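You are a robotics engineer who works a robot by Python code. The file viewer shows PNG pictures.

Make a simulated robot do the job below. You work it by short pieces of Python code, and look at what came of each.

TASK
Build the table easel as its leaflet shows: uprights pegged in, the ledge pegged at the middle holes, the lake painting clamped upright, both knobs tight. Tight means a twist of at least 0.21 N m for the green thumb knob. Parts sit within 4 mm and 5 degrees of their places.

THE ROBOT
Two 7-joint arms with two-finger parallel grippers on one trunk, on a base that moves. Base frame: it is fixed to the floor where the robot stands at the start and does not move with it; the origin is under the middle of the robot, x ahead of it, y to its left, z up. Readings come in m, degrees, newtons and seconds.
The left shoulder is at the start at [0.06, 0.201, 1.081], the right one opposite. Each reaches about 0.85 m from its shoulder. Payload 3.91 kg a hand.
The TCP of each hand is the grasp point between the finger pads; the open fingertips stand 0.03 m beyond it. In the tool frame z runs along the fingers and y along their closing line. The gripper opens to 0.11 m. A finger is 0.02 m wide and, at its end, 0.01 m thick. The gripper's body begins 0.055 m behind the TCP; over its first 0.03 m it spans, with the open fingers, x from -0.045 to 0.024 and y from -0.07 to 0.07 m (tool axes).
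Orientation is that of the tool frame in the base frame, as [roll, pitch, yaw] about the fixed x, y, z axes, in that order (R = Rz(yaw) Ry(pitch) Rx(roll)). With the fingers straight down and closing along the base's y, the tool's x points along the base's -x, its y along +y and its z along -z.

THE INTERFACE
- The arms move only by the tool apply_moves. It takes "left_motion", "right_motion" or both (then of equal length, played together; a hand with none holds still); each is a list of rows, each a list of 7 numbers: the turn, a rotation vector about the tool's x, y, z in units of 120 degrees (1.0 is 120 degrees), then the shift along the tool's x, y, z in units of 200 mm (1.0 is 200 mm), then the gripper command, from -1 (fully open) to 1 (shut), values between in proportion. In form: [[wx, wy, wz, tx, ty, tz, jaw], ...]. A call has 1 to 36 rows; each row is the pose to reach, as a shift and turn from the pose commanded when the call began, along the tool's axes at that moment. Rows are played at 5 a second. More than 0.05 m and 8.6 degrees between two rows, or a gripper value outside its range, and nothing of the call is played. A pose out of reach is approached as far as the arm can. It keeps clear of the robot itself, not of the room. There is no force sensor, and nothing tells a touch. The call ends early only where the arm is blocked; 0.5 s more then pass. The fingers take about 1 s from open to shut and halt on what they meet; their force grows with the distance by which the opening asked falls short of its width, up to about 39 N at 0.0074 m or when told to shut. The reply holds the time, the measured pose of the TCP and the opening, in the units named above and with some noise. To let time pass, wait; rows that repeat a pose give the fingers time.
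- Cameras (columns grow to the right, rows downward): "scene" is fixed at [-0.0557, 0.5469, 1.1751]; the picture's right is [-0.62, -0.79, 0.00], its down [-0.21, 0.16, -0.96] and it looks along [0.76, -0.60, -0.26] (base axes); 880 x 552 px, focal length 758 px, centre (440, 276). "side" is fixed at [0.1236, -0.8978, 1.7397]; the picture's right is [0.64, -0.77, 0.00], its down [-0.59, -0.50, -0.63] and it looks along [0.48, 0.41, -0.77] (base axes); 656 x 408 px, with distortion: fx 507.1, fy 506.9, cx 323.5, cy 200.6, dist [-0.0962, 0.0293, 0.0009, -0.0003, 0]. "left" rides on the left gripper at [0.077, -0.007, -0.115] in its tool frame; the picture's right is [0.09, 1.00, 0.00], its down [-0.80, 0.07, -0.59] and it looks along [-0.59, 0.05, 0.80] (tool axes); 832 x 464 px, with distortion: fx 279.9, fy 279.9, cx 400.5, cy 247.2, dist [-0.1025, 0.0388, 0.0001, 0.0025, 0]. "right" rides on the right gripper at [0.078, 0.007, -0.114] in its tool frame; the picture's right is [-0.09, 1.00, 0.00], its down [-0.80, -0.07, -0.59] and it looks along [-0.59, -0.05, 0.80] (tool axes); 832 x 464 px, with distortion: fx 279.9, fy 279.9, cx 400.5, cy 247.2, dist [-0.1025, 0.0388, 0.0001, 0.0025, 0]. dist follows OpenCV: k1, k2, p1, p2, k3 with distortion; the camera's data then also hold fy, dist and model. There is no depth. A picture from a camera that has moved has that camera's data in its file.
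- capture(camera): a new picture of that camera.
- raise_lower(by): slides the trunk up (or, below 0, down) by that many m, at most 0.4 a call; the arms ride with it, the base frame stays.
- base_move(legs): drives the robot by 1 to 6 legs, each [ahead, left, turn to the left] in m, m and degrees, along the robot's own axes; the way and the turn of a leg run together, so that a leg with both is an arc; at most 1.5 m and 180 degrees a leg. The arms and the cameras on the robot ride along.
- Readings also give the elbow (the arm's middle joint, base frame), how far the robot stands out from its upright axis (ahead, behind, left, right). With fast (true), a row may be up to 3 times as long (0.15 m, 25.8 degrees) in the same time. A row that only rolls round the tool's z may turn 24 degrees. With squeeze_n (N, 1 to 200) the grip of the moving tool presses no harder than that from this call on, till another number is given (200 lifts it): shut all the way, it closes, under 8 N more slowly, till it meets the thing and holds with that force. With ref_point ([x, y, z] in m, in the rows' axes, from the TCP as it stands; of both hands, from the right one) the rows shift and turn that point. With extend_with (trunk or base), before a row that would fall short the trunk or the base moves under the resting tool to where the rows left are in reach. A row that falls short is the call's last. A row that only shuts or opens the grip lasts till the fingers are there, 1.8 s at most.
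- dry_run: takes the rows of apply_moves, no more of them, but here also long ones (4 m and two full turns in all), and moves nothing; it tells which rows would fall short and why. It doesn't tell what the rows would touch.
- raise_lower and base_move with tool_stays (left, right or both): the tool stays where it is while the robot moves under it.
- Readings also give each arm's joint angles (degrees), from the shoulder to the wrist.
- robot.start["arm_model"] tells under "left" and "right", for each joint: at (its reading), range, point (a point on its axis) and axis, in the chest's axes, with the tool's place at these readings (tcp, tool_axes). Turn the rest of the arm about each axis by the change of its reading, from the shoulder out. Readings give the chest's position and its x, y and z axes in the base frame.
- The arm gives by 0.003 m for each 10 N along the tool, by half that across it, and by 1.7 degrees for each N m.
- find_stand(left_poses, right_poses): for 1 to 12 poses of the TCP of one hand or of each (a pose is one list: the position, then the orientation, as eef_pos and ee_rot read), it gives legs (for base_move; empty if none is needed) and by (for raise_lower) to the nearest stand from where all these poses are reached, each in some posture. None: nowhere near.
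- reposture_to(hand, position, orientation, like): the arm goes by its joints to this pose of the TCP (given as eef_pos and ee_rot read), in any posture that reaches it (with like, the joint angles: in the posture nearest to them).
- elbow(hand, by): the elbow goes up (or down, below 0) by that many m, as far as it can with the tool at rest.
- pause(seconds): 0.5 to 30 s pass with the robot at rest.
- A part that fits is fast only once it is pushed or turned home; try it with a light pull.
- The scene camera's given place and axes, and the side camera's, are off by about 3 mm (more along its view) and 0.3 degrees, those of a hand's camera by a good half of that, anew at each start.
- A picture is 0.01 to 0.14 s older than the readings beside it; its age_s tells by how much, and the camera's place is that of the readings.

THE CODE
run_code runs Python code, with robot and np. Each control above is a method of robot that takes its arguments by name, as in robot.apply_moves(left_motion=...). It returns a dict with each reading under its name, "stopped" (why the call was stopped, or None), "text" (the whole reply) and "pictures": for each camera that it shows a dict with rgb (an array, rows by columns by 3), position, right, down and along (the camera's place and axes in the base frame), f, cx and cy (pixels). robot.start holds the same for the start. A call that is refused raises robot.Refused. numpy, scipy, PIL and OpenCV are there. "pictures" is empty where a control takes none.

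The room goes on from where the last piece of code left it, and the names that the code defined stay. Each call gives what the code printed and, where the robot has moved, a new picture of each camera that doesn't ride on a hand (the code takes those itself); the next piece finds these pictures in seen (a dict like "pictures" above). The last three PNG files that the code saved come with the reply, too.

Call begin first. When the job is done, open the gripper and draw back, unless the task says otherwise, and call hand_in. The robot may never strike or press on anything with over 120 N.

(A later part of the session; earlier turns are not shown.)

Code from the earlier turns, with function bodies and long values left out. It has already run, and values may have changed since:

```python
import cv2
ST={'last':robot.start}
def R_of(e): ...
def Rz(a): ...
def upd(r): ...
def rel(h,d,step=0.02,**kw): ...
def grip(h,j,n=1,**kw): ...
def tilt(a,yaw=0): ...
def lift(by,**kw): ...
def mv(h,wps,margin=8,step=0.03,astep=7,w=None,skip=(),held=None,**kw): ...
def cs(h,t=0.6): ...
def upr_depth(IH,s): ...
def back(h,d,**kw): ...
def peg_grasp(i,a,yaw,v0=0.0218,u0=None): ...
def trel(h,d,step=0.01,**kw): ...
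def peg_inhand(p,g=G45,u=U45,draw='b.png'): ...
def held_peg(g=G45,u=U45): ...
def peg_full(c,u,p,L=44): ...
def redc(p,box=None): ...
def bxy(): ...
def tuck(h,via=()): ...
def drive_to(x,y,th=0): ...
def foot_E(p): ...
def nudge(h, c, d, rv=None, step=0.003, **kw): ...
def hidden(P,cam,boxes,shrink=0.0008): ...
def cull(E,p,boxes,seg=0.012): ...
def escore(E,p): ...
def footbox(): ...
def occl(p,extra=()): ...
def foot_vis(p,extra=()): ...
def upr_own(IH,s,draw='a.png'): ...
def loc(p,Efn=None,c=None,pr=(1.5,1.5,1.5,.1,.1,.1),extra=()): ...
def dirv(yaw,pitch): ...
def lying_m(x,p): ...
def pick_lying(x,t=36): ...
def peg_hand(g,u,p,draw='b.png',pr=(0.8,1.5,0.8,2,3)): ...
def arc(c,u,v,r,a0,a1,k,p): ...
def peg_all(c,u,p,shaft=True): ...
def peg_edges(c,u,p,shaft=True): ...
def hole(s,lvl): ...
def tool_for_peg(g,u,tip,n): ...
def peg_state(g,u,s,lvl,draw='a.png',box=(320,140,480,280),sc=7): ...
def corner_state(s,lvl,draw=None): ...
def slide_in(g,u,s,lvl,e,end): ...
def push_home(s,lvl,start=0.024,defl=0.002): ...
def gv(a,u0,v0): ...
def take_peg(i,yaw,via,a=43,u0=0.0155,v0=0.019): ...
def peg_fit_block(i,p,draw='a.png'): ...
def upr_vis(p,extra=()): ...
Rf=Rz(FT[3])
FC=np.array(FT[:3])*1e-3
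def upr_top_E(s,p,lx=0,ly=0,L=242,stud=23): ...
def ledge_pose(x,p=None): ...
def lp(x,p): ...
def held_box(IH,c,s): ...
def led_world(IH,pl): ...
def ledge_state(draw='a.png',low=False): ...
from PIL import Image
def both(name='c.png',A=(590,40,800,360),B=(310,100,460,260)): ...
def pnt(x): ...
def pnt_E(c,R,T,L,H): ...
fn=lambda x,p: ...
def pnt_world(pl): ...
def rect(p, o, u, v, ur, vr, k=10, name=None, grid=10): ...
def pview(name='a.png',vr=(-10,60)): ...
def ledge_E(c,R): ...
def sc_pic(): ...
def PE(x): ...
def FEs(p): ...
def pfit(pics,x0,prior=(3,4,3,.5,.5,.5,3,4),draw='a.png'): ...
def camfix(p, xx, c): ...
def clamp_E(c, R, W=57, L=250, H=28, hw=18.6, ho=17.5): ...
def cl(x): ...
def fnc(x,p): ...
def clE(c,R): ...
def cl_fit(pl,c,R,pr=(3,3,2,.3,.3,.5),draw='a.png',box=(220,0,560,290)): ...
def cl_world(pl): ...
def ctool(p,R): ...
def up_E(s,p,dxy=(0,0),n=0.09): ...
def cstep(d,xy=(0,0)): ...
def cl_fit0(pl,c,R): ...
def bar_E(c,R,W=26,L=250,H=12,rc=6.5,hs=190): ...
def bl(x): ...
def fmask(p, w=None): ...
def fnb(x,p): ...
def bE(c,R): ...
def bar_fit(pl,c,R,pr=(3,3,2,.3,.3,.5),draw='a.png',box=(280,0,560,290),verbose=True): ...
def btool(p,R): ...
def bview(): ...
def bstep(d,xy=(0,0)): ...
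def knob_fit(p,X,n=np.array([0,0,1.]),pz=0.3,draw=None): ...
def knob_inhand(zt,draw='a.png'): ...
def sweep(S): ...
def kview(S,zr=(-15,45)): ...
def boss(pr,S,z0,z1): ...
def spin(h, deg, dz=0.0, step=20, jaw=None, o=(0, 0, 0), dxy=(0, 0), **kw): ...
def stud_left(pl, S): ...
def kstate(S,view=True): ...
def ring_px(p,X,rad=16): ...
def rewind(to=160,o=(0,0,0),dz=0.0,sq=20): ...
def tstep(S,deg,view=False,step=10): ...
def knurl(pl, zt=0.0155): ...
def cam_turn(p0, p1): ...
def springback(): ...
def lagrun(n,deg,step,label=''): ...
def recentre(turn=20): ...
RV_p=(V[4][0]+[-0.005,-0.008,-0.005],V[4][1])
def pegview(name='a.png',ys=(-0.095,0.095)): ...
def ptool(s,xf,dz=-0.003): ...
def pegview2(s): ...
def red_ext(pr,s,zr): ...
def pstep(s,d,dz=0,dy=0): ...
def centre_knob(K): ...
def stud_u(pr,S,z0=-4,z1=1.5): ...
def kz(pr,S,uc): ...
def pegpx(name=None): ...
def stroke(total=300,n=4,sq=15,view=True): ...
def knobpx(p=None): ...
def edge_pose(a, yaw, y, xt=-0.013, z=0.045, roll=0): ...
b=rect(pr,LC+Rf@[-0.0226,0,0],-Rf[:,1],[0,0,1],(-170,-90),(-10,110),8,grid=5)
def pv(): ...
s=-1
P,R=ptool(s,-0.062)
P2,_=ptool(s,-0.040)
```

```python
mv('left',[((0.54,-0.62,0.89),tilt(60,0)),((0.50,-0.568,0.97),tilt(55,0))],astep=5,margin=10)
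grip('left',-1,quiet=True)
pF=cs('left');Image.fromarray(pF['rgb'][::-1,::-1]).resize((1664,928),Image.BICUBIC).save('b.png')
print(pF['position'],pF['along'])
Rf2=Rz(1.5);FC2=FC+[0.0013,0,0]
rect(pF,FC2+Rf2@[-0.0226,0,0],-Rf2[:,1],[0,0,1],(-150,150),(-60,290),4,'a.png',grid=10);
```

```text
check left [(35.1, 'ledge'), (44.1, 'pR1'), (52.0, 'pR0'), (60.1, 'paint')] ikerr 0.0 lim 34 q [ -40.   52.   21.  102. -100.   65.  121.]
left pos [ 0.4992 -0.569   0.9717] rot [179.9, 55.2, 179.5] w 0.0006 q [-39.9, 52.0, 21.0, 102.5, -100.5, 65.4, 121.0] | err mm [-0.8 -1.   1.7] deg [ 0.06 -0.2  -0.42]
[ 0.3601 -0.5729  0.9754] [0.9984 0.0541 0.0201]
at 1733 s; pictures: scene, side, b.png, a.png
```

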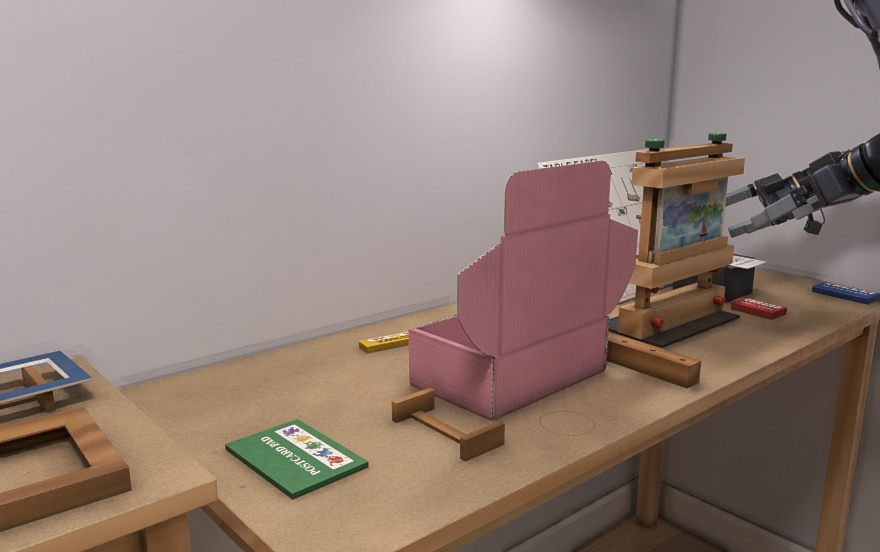

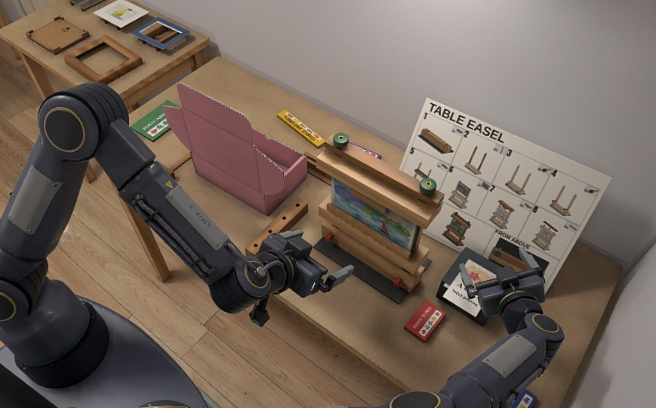

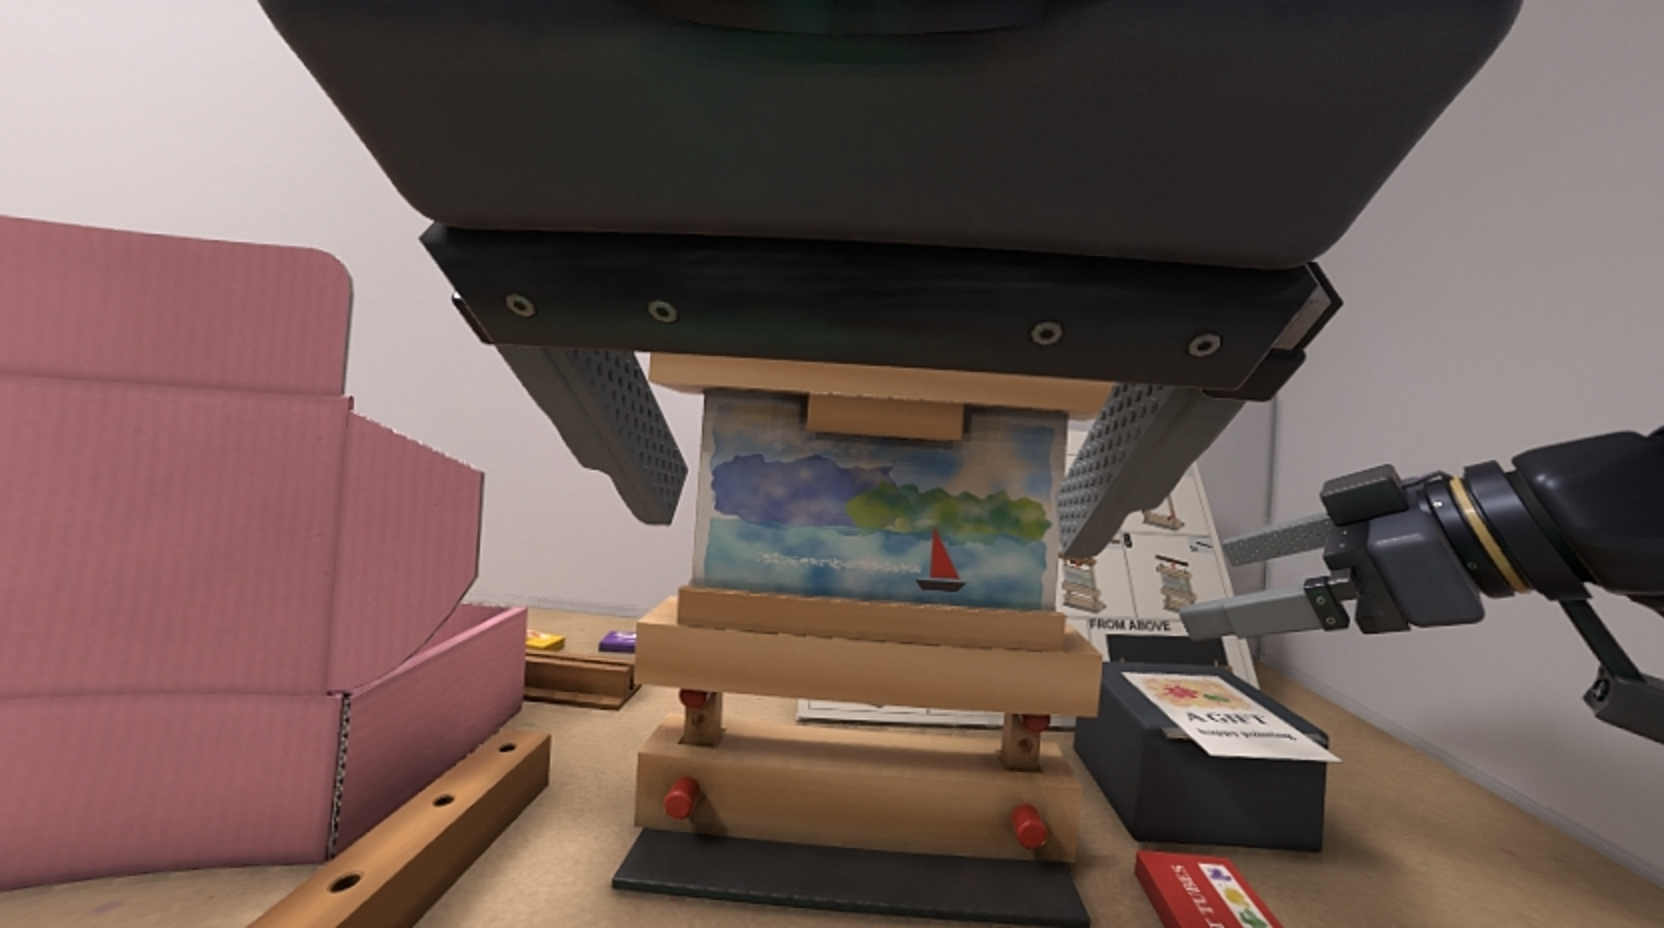

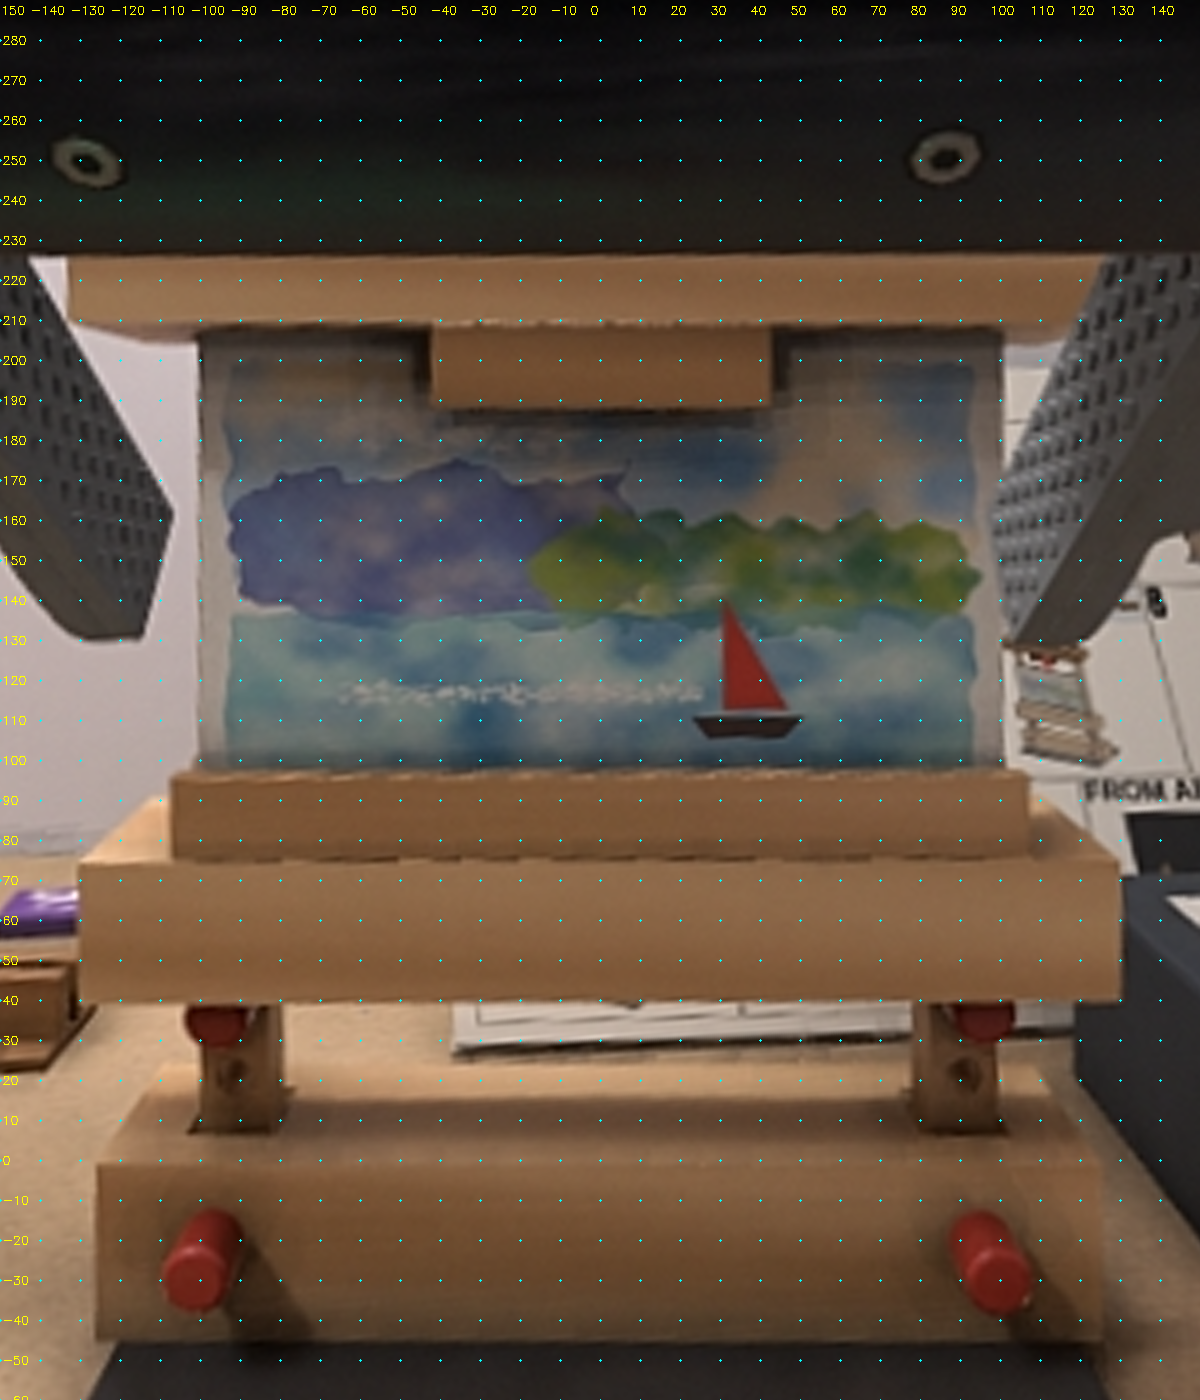

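```python
mv('left',[((0.50,-0.568,1.09),tilt(50,0))],astep=5,margin=10)
pF2=cs('left')
a=rect(pF2,FC2+Rf2@[-0.012,0,0],-Rf2[:,1],[0,0,1],(-150,150),(-60,300),3.6,'b.png',grid=10)
P,R=RV_p
mv('right',[(P+[-0.01,-0.02,0.11],R)],margin=12)
pS=cs('right');Image.fromarray(pS['rgb'][::-1,::-1]).save('c.png')
rect(pS,FC2+Rf2@[0,-0.104,0],Rf2[:,0],[0,0,1],(-80,80),(-50,300),4,'a.png',grid=10);
```

```text
check left [(116.8, 'clamp'), (124.6, 'rightA0/arm'), (132.6, 'paint'), (139.5, 'knobL')] ikerr 0.0 lim 46 q [-38.  41.  28.  91. -81.  69.  96.]
left pos [ 0.501  -0.5701  1.0921] rot [-179.8, 49.9, 179.9] w 0.1097 q [-38.0, 41.0, 28.9, 91.5, -81.5, 69.4, 95.4] | err mm [ 1.  -2.1  2.1] deg [-0.13  0.1  -0.25]
check right [(63.1, 'gift'), (67.2, 'wallr/arm'), (70.1, 'ledge'), (87.0, 'clamp')] ikerr 0.0002 lim 49 q [  42.   50.   28.   51.   30.   56. -109.]
right pos [ 0.7254 -0.8474  1.0143] rot [-146.2, 60.9, -101.8] w 0.1102 q [42.2, 50.3, 27.8, 50.3, 29.7, 56.0, -107.8] | err mm [ 1.6 -3.1  0.8] deg [ 0.05  0.19 -0.46]
at 1737 s; pictures: scene, side, b.png, c.png, a.png
```

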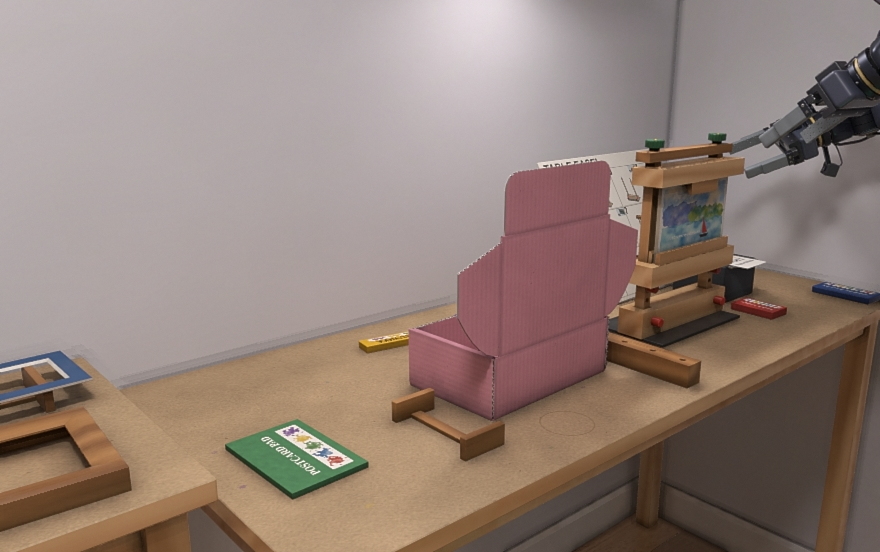

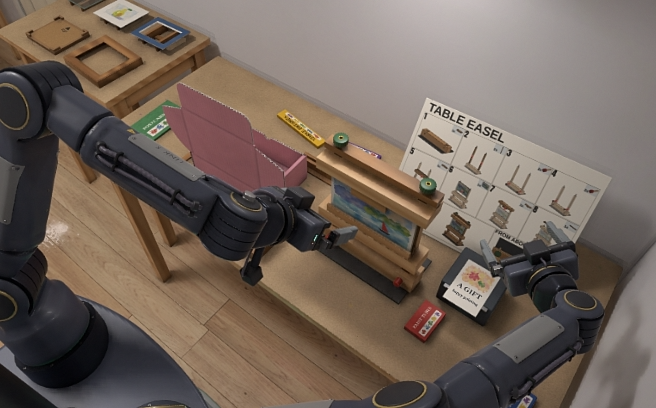

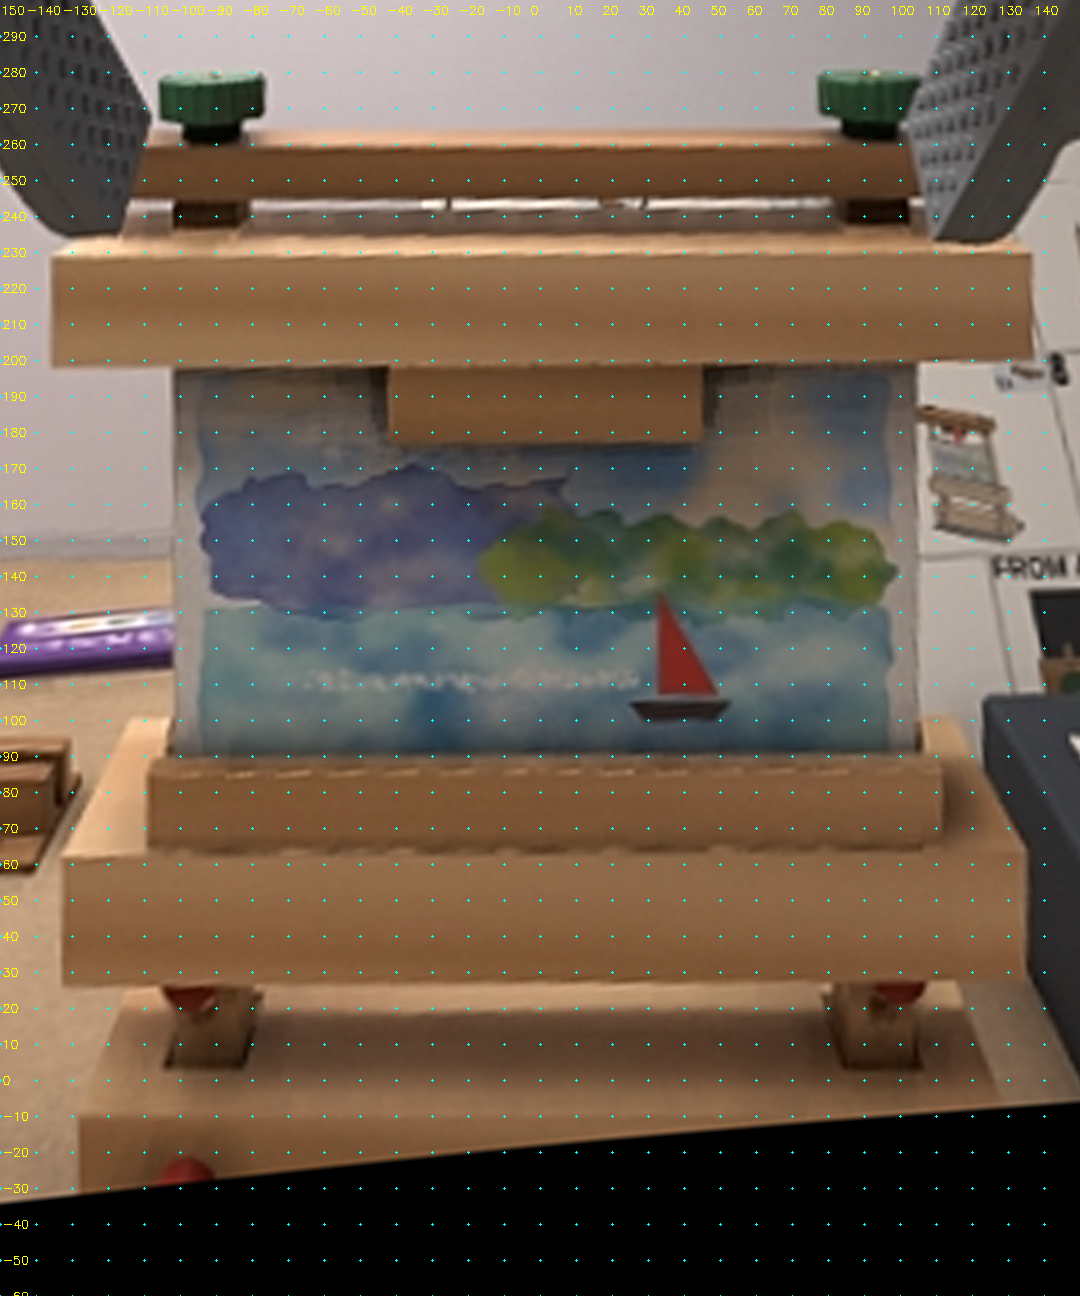

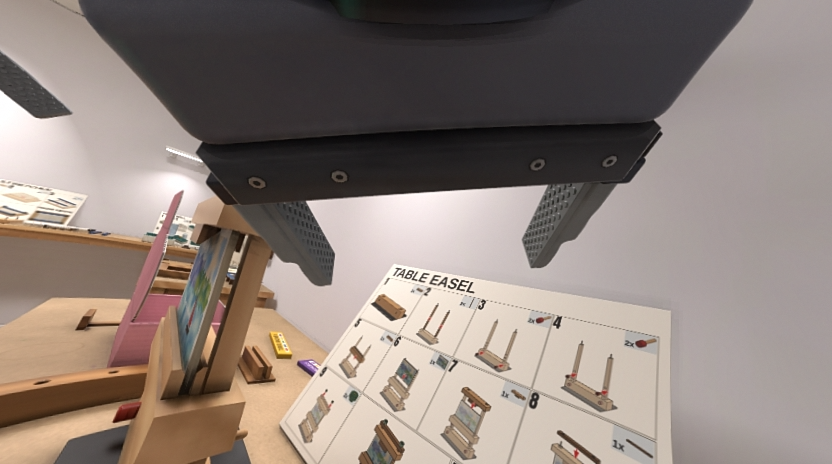

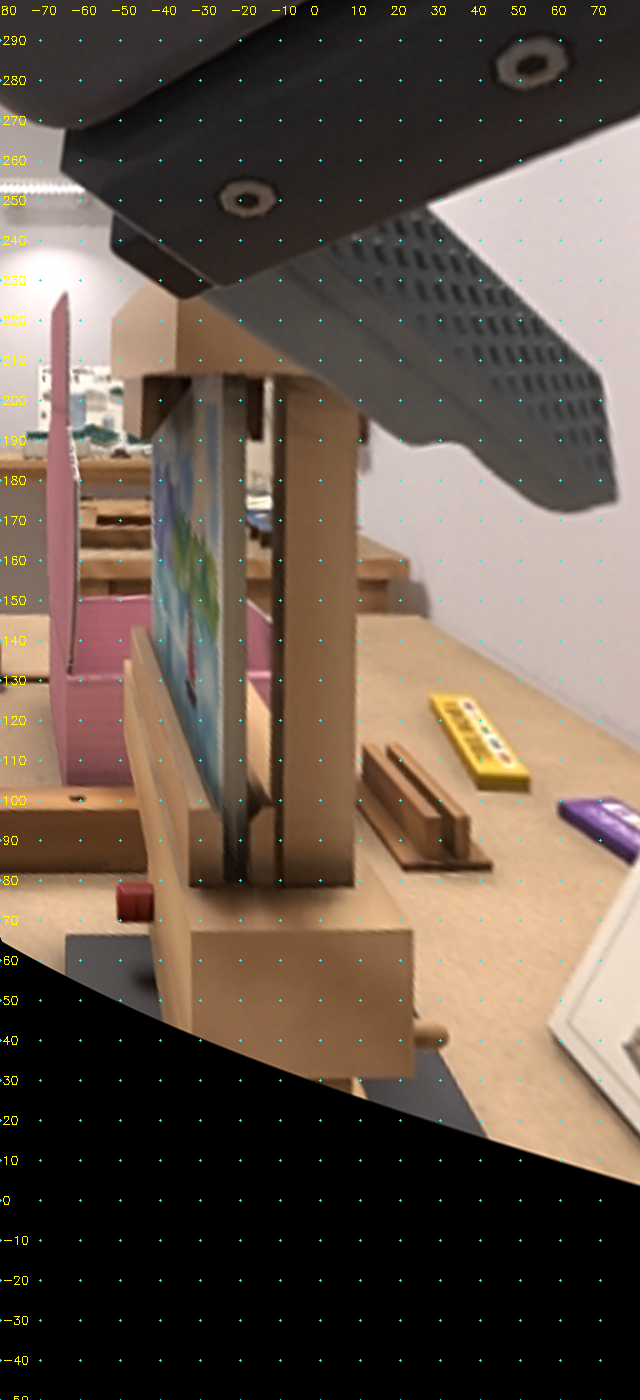

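```python
mv('right',[((0.60,-0.85,1.0),R_of([-170,35,-135])),((0.48,-0.82,1.03),tilt(0,30))],margin=12);tuck('right')
mv('left',[((0.52,-0.568,1.17),tilt(25,0)),((0.62,-0.568,1.19),tilt(5,0))],astep=5,margin=20)
pT=cs('left');Image.fromarray(pT['rgb'][::-1,::-1]).resize((1664,928),Image.BICUBIC).save('b.png')
a=rect(pT,FC2+[0,0,0.2765],-Rf2[:,1],Rf2[:,0],(-140,140),(-50,40),5,grid=10)
b=rect(pT,FC2+[0,0,-0.0185],-Rf2[:,1],Rf2[:,0],(-140,140),(-80,-10),5,grid=10)
Image.fromarray(np.vstack([a,b])).save('a.png')
rect(sc_pic(),FC2+Rf2@[0,0.104,0],-Rf2[:,0],[0,0,1],(-60,80),(-50,300),3.5,'c.png',grid=10);
```

```text
check right [(73.6, 'wallr/arm'), (88.0, 'clamp'), (98.6, 'topbar'), (105.1, 'leftH1')] ikerr 0.0 lim 43 q [ 11.  15.  -4.  88. -19.  72. -40.]
right pos [ 0.4793 -0.8205  1.0318] rot [-180.0, -0.3, -150.2] w 0.1102 q [11.8, 14.8, -3.5, 88.2, -19.7, 72.6, -39.7] | err mm [-0.7 -0.5  1.8] deg [-0.15  0.26 -0.2 ]
check right [(44.5, 'leftA1'), (60.4, 'leftH6'), (63.4, 'leftH5'), (71.6, 'leftH4')] ikerr 0.0002 lim 25 q [  4. -17.   5. 108. -18.  90.   1.]
right pos [ 0.3123 -0.7365  1.1287] rot [179.9, 0.0, 179.9] w 0.1102 q [3.9, -17.4, 5.3, 107.7, -18.5, 90.1, 1.2] | err mm [ 1.  -0.9 -1.3] deg [ 0.1 -0.  -0.1]
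check left [(30.3, 'rightH5/arm'), (37.4, 'rightH4/arm'), (45.2, 'rightH3/arm'), (73.5, 'rightH3')] ikerr 0.3704 lim 1 q [-52.  91.  28.   3. -60. 114.   1.]
Traceback (most recent call last):
  File "code224", line 2, in <module>
    mv('left',[((0.52,-0.568,1.17),tilt(25,0)),((0.62,-0.568,1.19),tilt(5,0))],astep=5,margin=20)
    ~~^^^^^^^^^^^^^^^^^^^^^^^^^^^^^^^^^^^^^^^^^^^^^^^^^^^^^^^^^^^^^^^^^^^^^^^^^^^^^^^^^^^^^^^^^^^
  File "code25", line 4, in mv
    if d<margin: raise RuntimeError('too close %s'%d)
                 ^^^^^^^^^^^^^^^^^^^^^^^^^^^^^^^^^^^^
RuntimeError: too close -1
at 1742 s; pictures: scene, side
```

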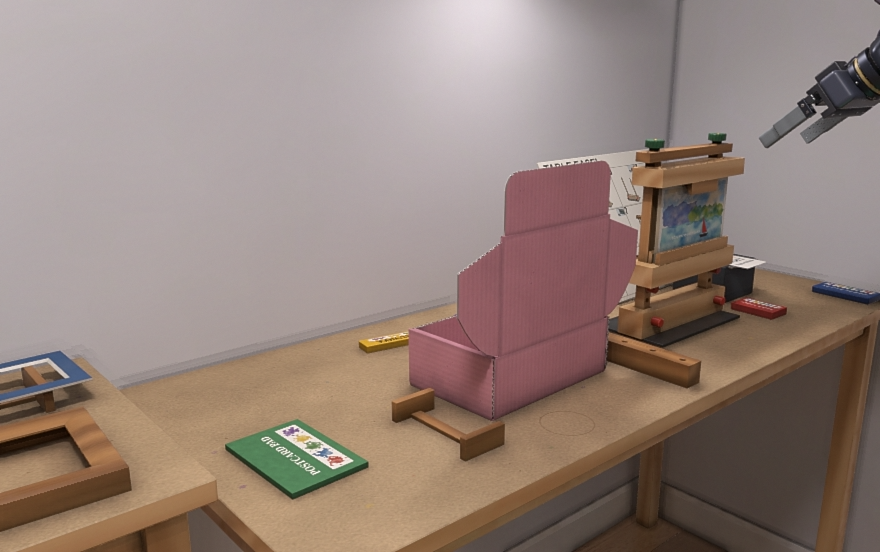

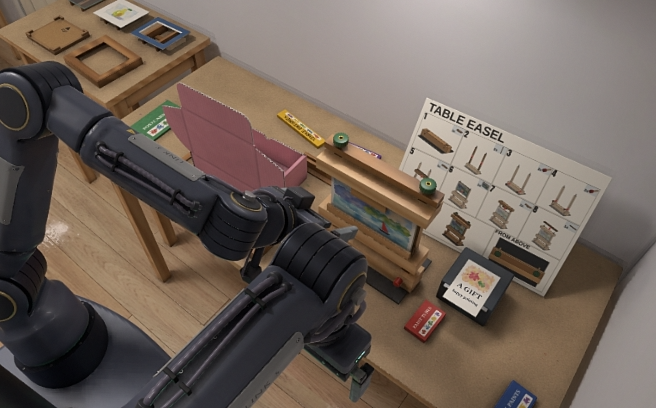

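```python
mv('left',[((0.44,-0.40,1.12),tilt(20,0))],astep=6,margin=20);tuck('left')
lift(0.10);drive_to(0.16,-0.46)
mv('left',[((0.52,-0.45,1.21),tilt(5,0)),((0.64,-0.568,1.19),tilt(0,0))],astep=6,margin=20)
pT=cs('left');Image.fromarray(pT['rgb'][::-1,::-1]).resize((1664,928),Image.BICUBIC).save('b.png')
a=rect(pT,FC2+[0,0,0.2765],-Rf2[:,1],Rf2[:,0],(-140,140),(-50,40),5,grid=10)
b=rect(pT,FC2+[0,0,-0.0185],-Rf2[:,1],Rf2[:,0],(-140,140),(-80,-10),5,grid=10)
Image.fromarray(np.vstack([a,b])).save('a.png')
rect(sc_pic(),FC2+Rf2@[0,0.104,0],-Rf2[:,0],[0,0,1],(-60,80),(-50,300),3.5,'c.png',grid=10);
```

```text
check left [(72.6, 'rightH4/arm'), (76.2, 'rightH5/arm'), (78.6, 'rightH3/arm'), (97.3, 'rightH4')] ikerr 0.0 lim 41 q [-11.  17.  39.  99. -40.  74.  59.]
left pos [ 0.4414 -0.3983  1.1216] rot [-179.9, 20.0, -179.8] w 0.1097 q [-12.6, 16.0, 37.1, 98.7, -39.5, 73.8, 58.6] | err mm [1.4 1.7 1.6] deg [-0.09 -0.    0.17]
check left [(171.3, 'lid'), (203.3, 'flap5'), (205.2, 'clamp'), (241.7, 'flap4')] ikerr 0.0 lim 26 q [ 11. -18.  10. 108. -17.  89.  -1.]
left pos [ 0.3114 -0.1365  1.1308] rot [-179.7, 0.0, -179.8] w 0.1097 q [13.5, -18.0, 11.7, 107.5, -16.1, 89.2, -2.1] | err mm [ 0.1 -0.9  0.8] deg [-0.3 -0.   0.2]
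None [0.041, -0.4361, 1.127] [-0.574, 0.016]
None [0.1581, -0.4628, 0.0] [0.318, 0.287, 0.37, 0.369] [0.1607, -0.46, 1.1266]
check left [(92.7, 'knobR'), (93.6, 'knobL'), (108.1, 'uL'), (143.4, 'rightH5')] ikerr 0.0 lim 18 q [-28.  55.  35.  51. -40.  97.  55.]
left pos [ 0.642  -0.5682  1.1908] rot [179.6, 0.0, -179.7] w 0.1097 q [-28.7, 54.5, 33.9, 50.7, -39.2, 97.6, 54.9] | err mm [ 2.  -0.2  0.8] deg [0.4 0.  0.3]
at 1755 s; pictures: scene, side, b.png, a.png, c.png
```

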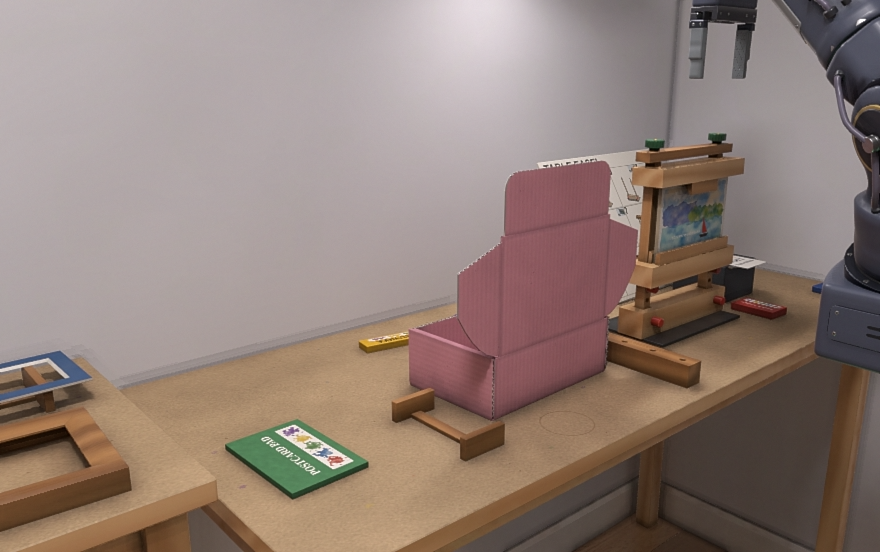

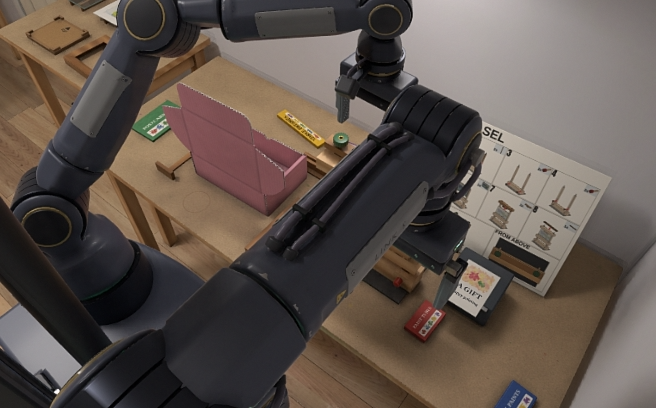

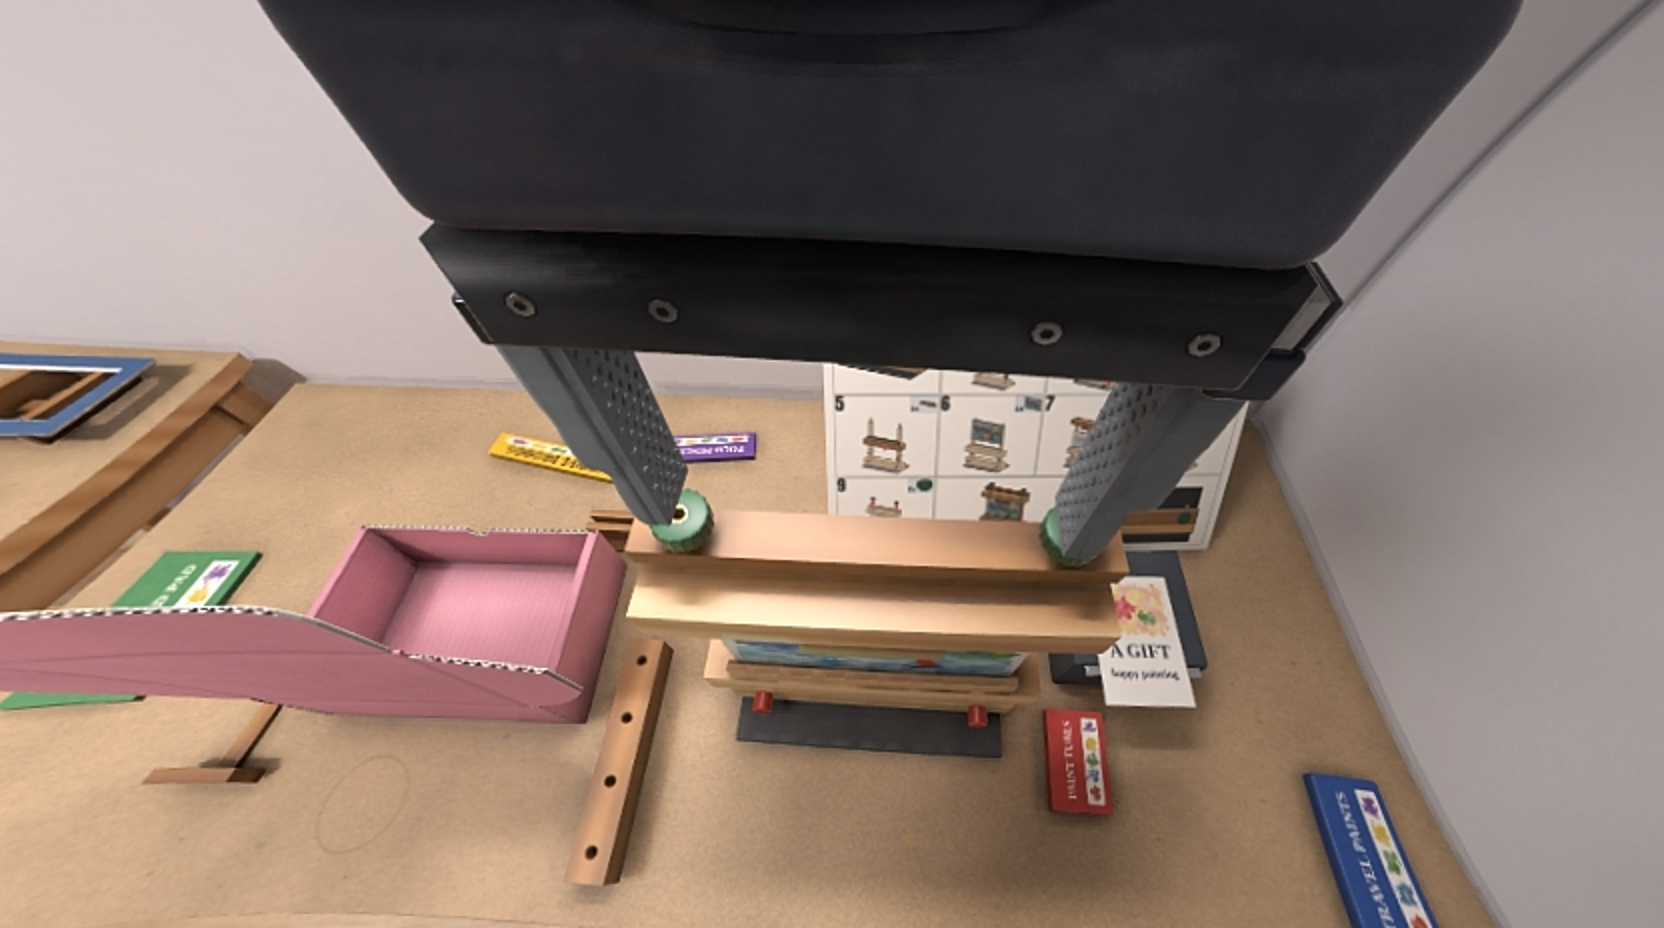

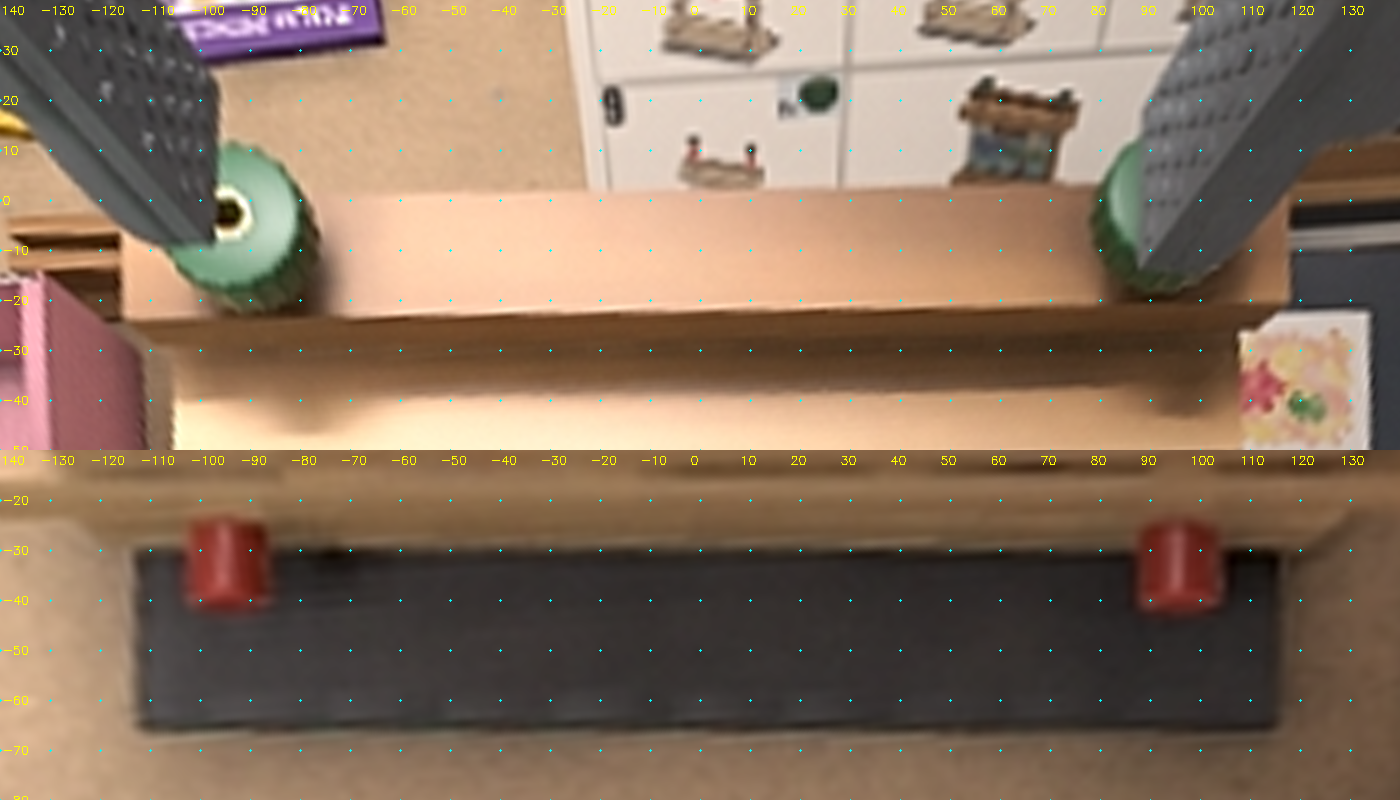

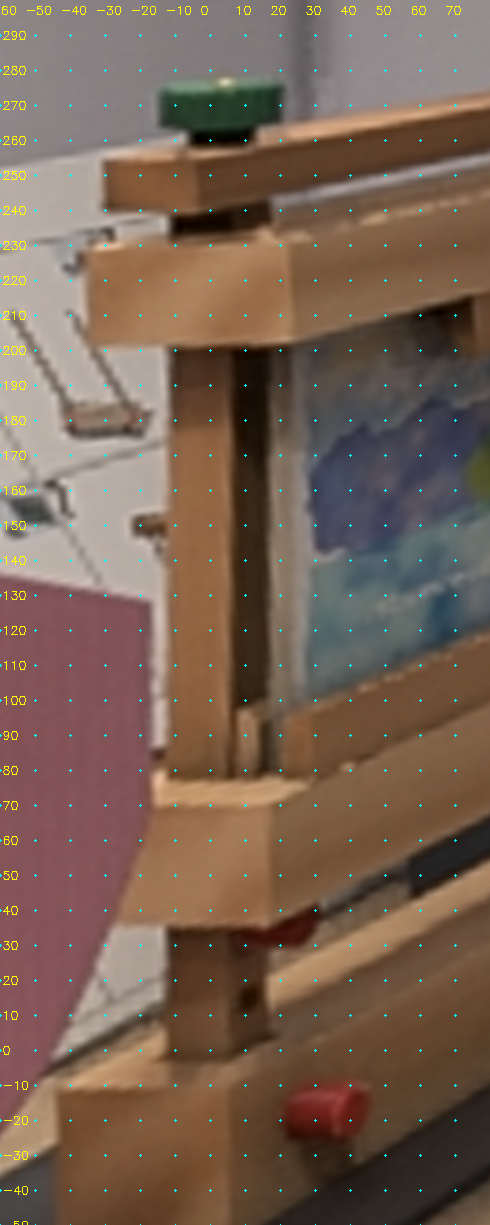

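```python
mv('left',[((0.52,-0.42,1.21),tilt(0,0))],astep=6,margin=20);tuck('left')
drive_to(0.0,-0.40)
print(pegpx(),knobpx())
upd(robot.pause(seconds=15))
print(pegpx('b.png'),knobpx(),ST['last']['left_grip_width'],ST['last']['right_grip_width'])
s0=robot.start['pictures'];p=sc_pic();sd=robot.capture(camera='side')['pictures']['side']
top=np.hstack([s0['scene']['rgb'],p['rgb']]);bot=np.hstack([cv2.resize(s0['side']['rgb'],(880,547)),cv2.resize(sd['rgb'],(880,547))])
Image.fromarray(np.vstack([top,bot])).save('a.png')
```

```text
check left [(96.2, 'knobL'), (98.8, 'knobR'), (110.6, 'uL'), (134.8, 'topbar')] ikerr 0.0 lim 19 q [ -8.  21.  41.  93. -26.  87.  54.]
left pos [ 0.5214 -0.4213  1.2088] rot [179.9, 0.2, -179.8] w 0.1097 q [-8.4, 20.5, 40.6, 93.9, -26.5, 86.8, 54.5] | err mm [ 1.4 -1.3 -1.2] deg [ 0.1 -0.2  0.2]
check left [(150.3, 'lid'), (178.3, 'knobL'), (192.0, 'topbar'), (192.1, 'clamp')] ikerr 0.0 lim 29 q [ 22. -15.  13. 123. -18.  69.  -3.]
left pos [ 0.4296 -0.1652  1.1303] rot [179.8, 0.2, -179.8] w 0.1097 q [19.3, -15.4, 11.7, 123.4, -18.1, 69.5, -1.6] | err mm [ 1.6 -2.4  0.3] deg [ 0.2 -0.2  0.2]
None [0.003, -0.3973, -0.1] [0.317, 0.287, 0.365, 0.369] [0.0022, -0.3963, 1.1258]
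(np.int64(645), np.int64(658)) [654.25, 716.49]
(np.int64(646), np.int64(658)) [654.26, 716.43] 0.1097 0.1102
at 1776 s; pictures: scene, side, b.png, a.png
```

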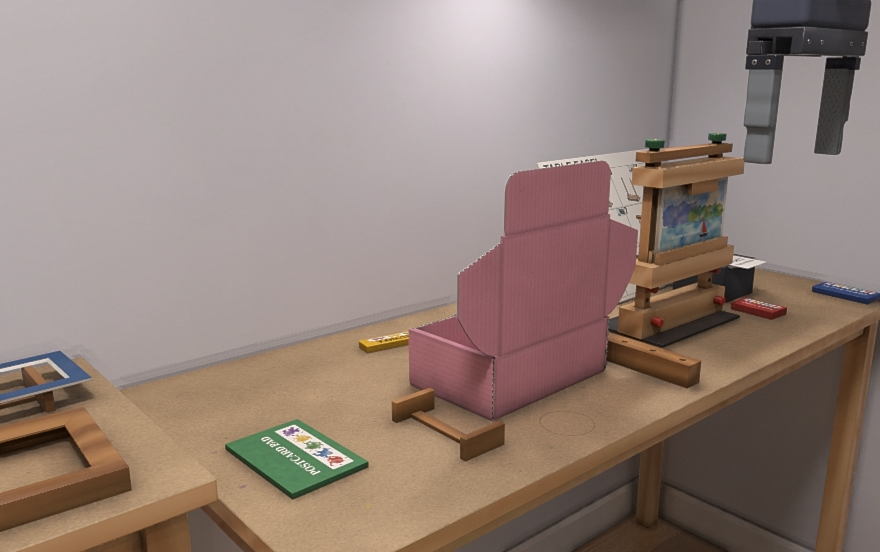

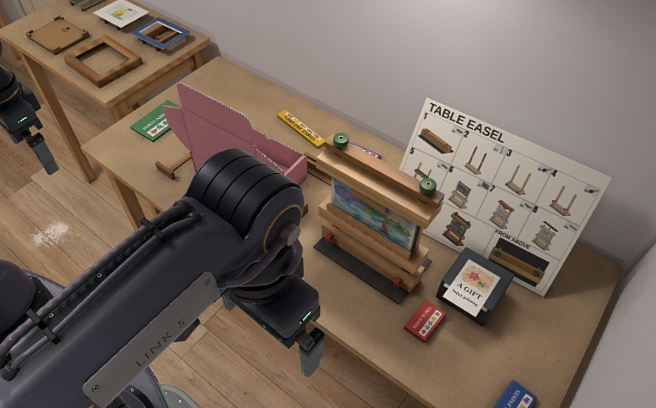

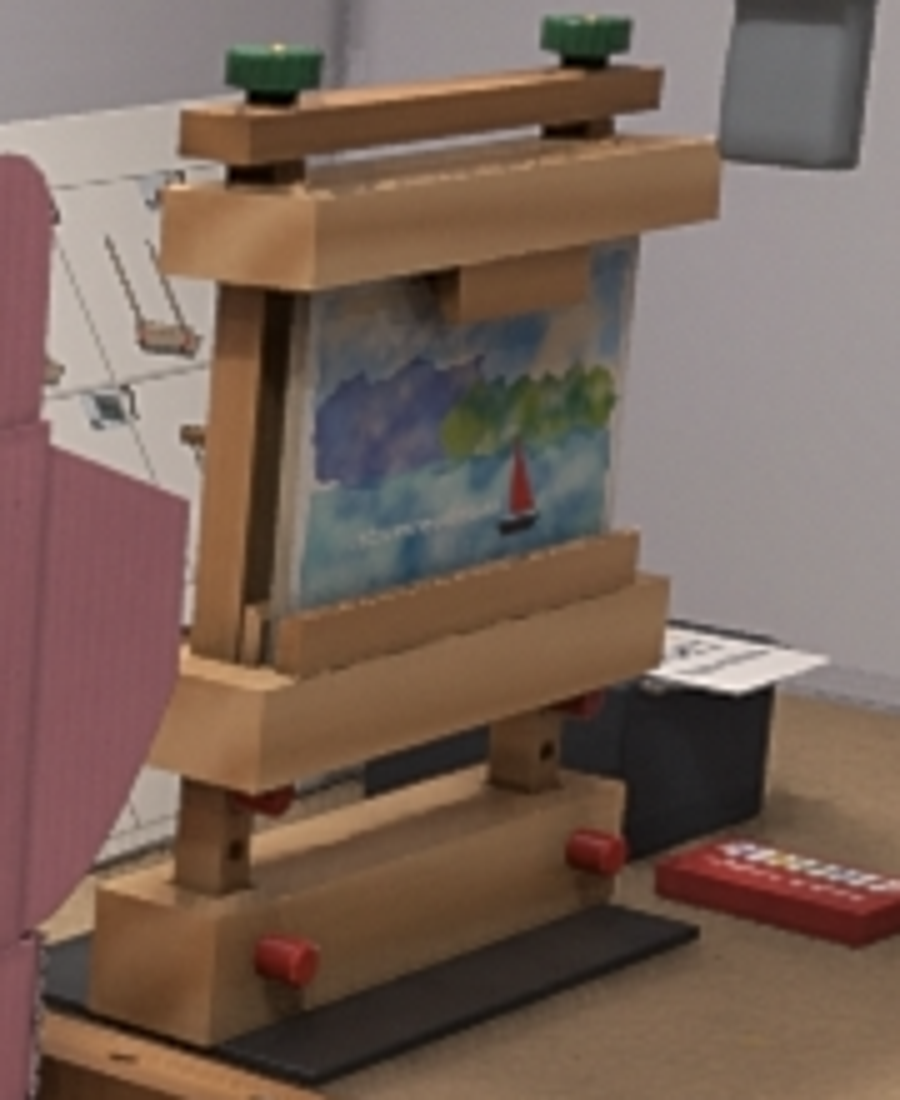

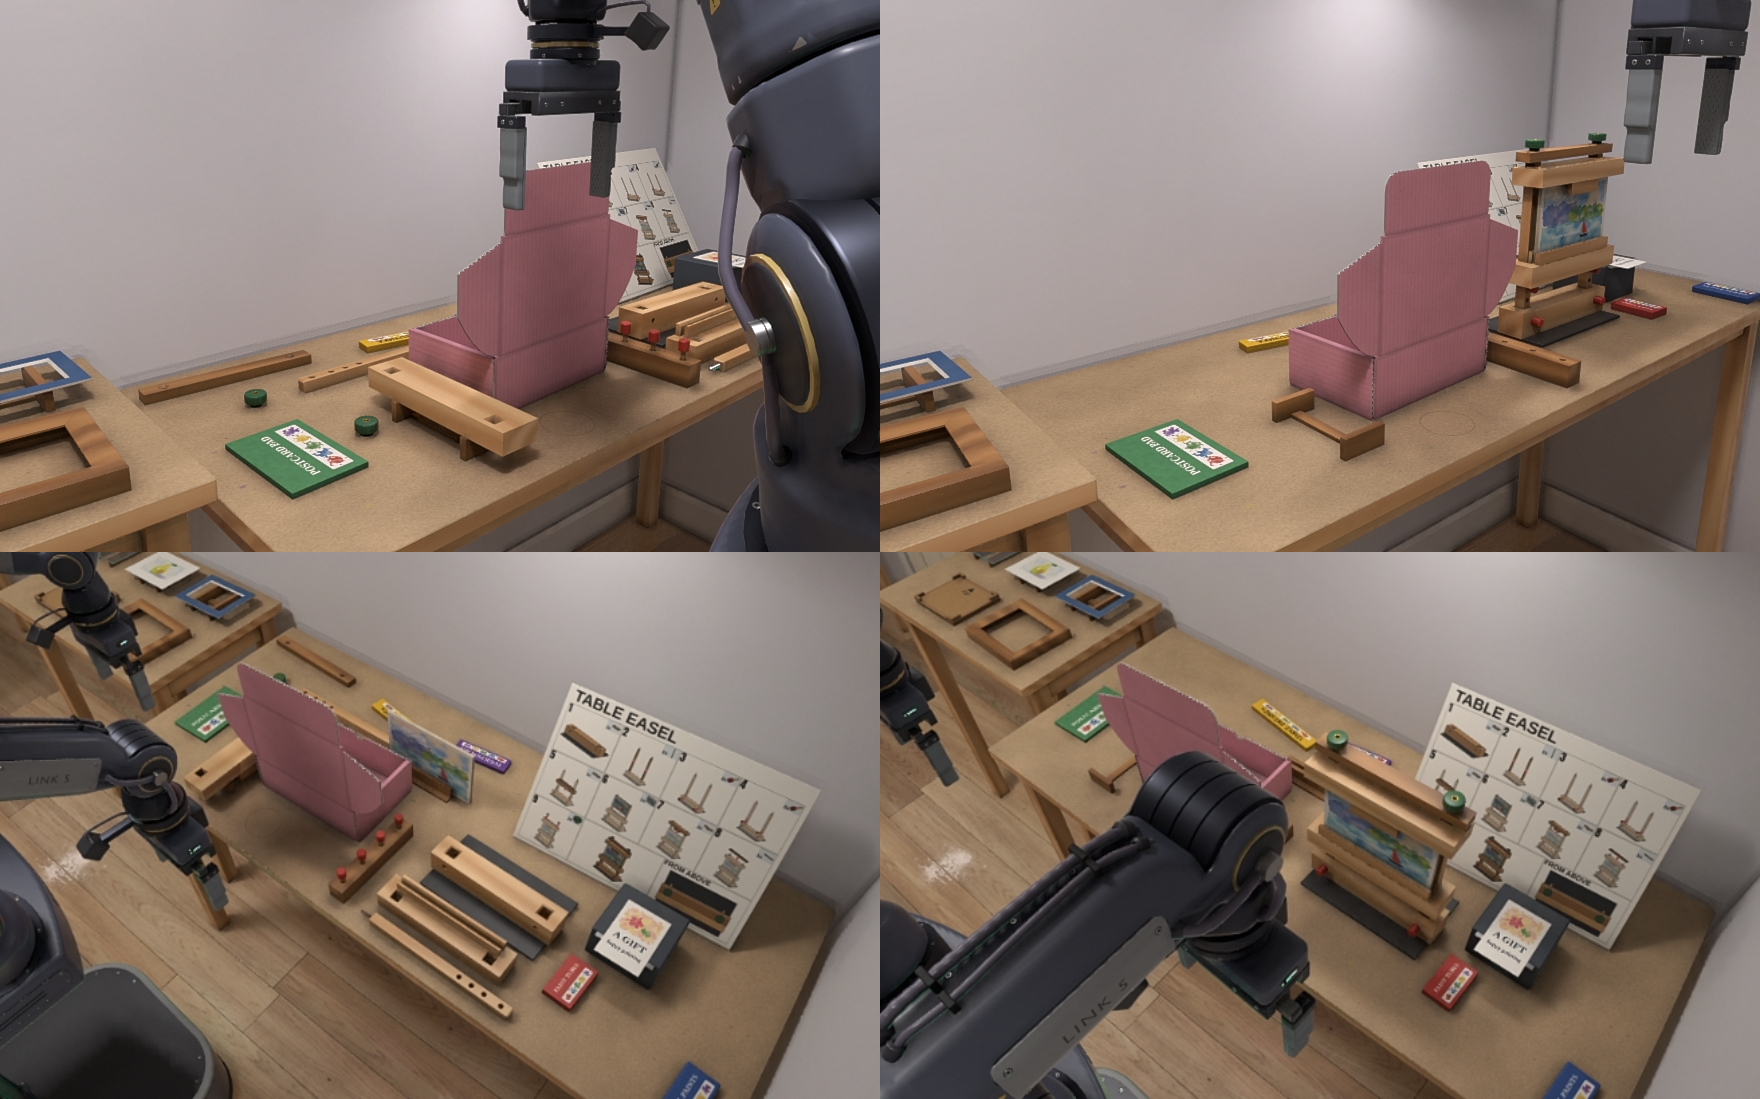

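Request:
hand_in()

```text
Handed in.
```

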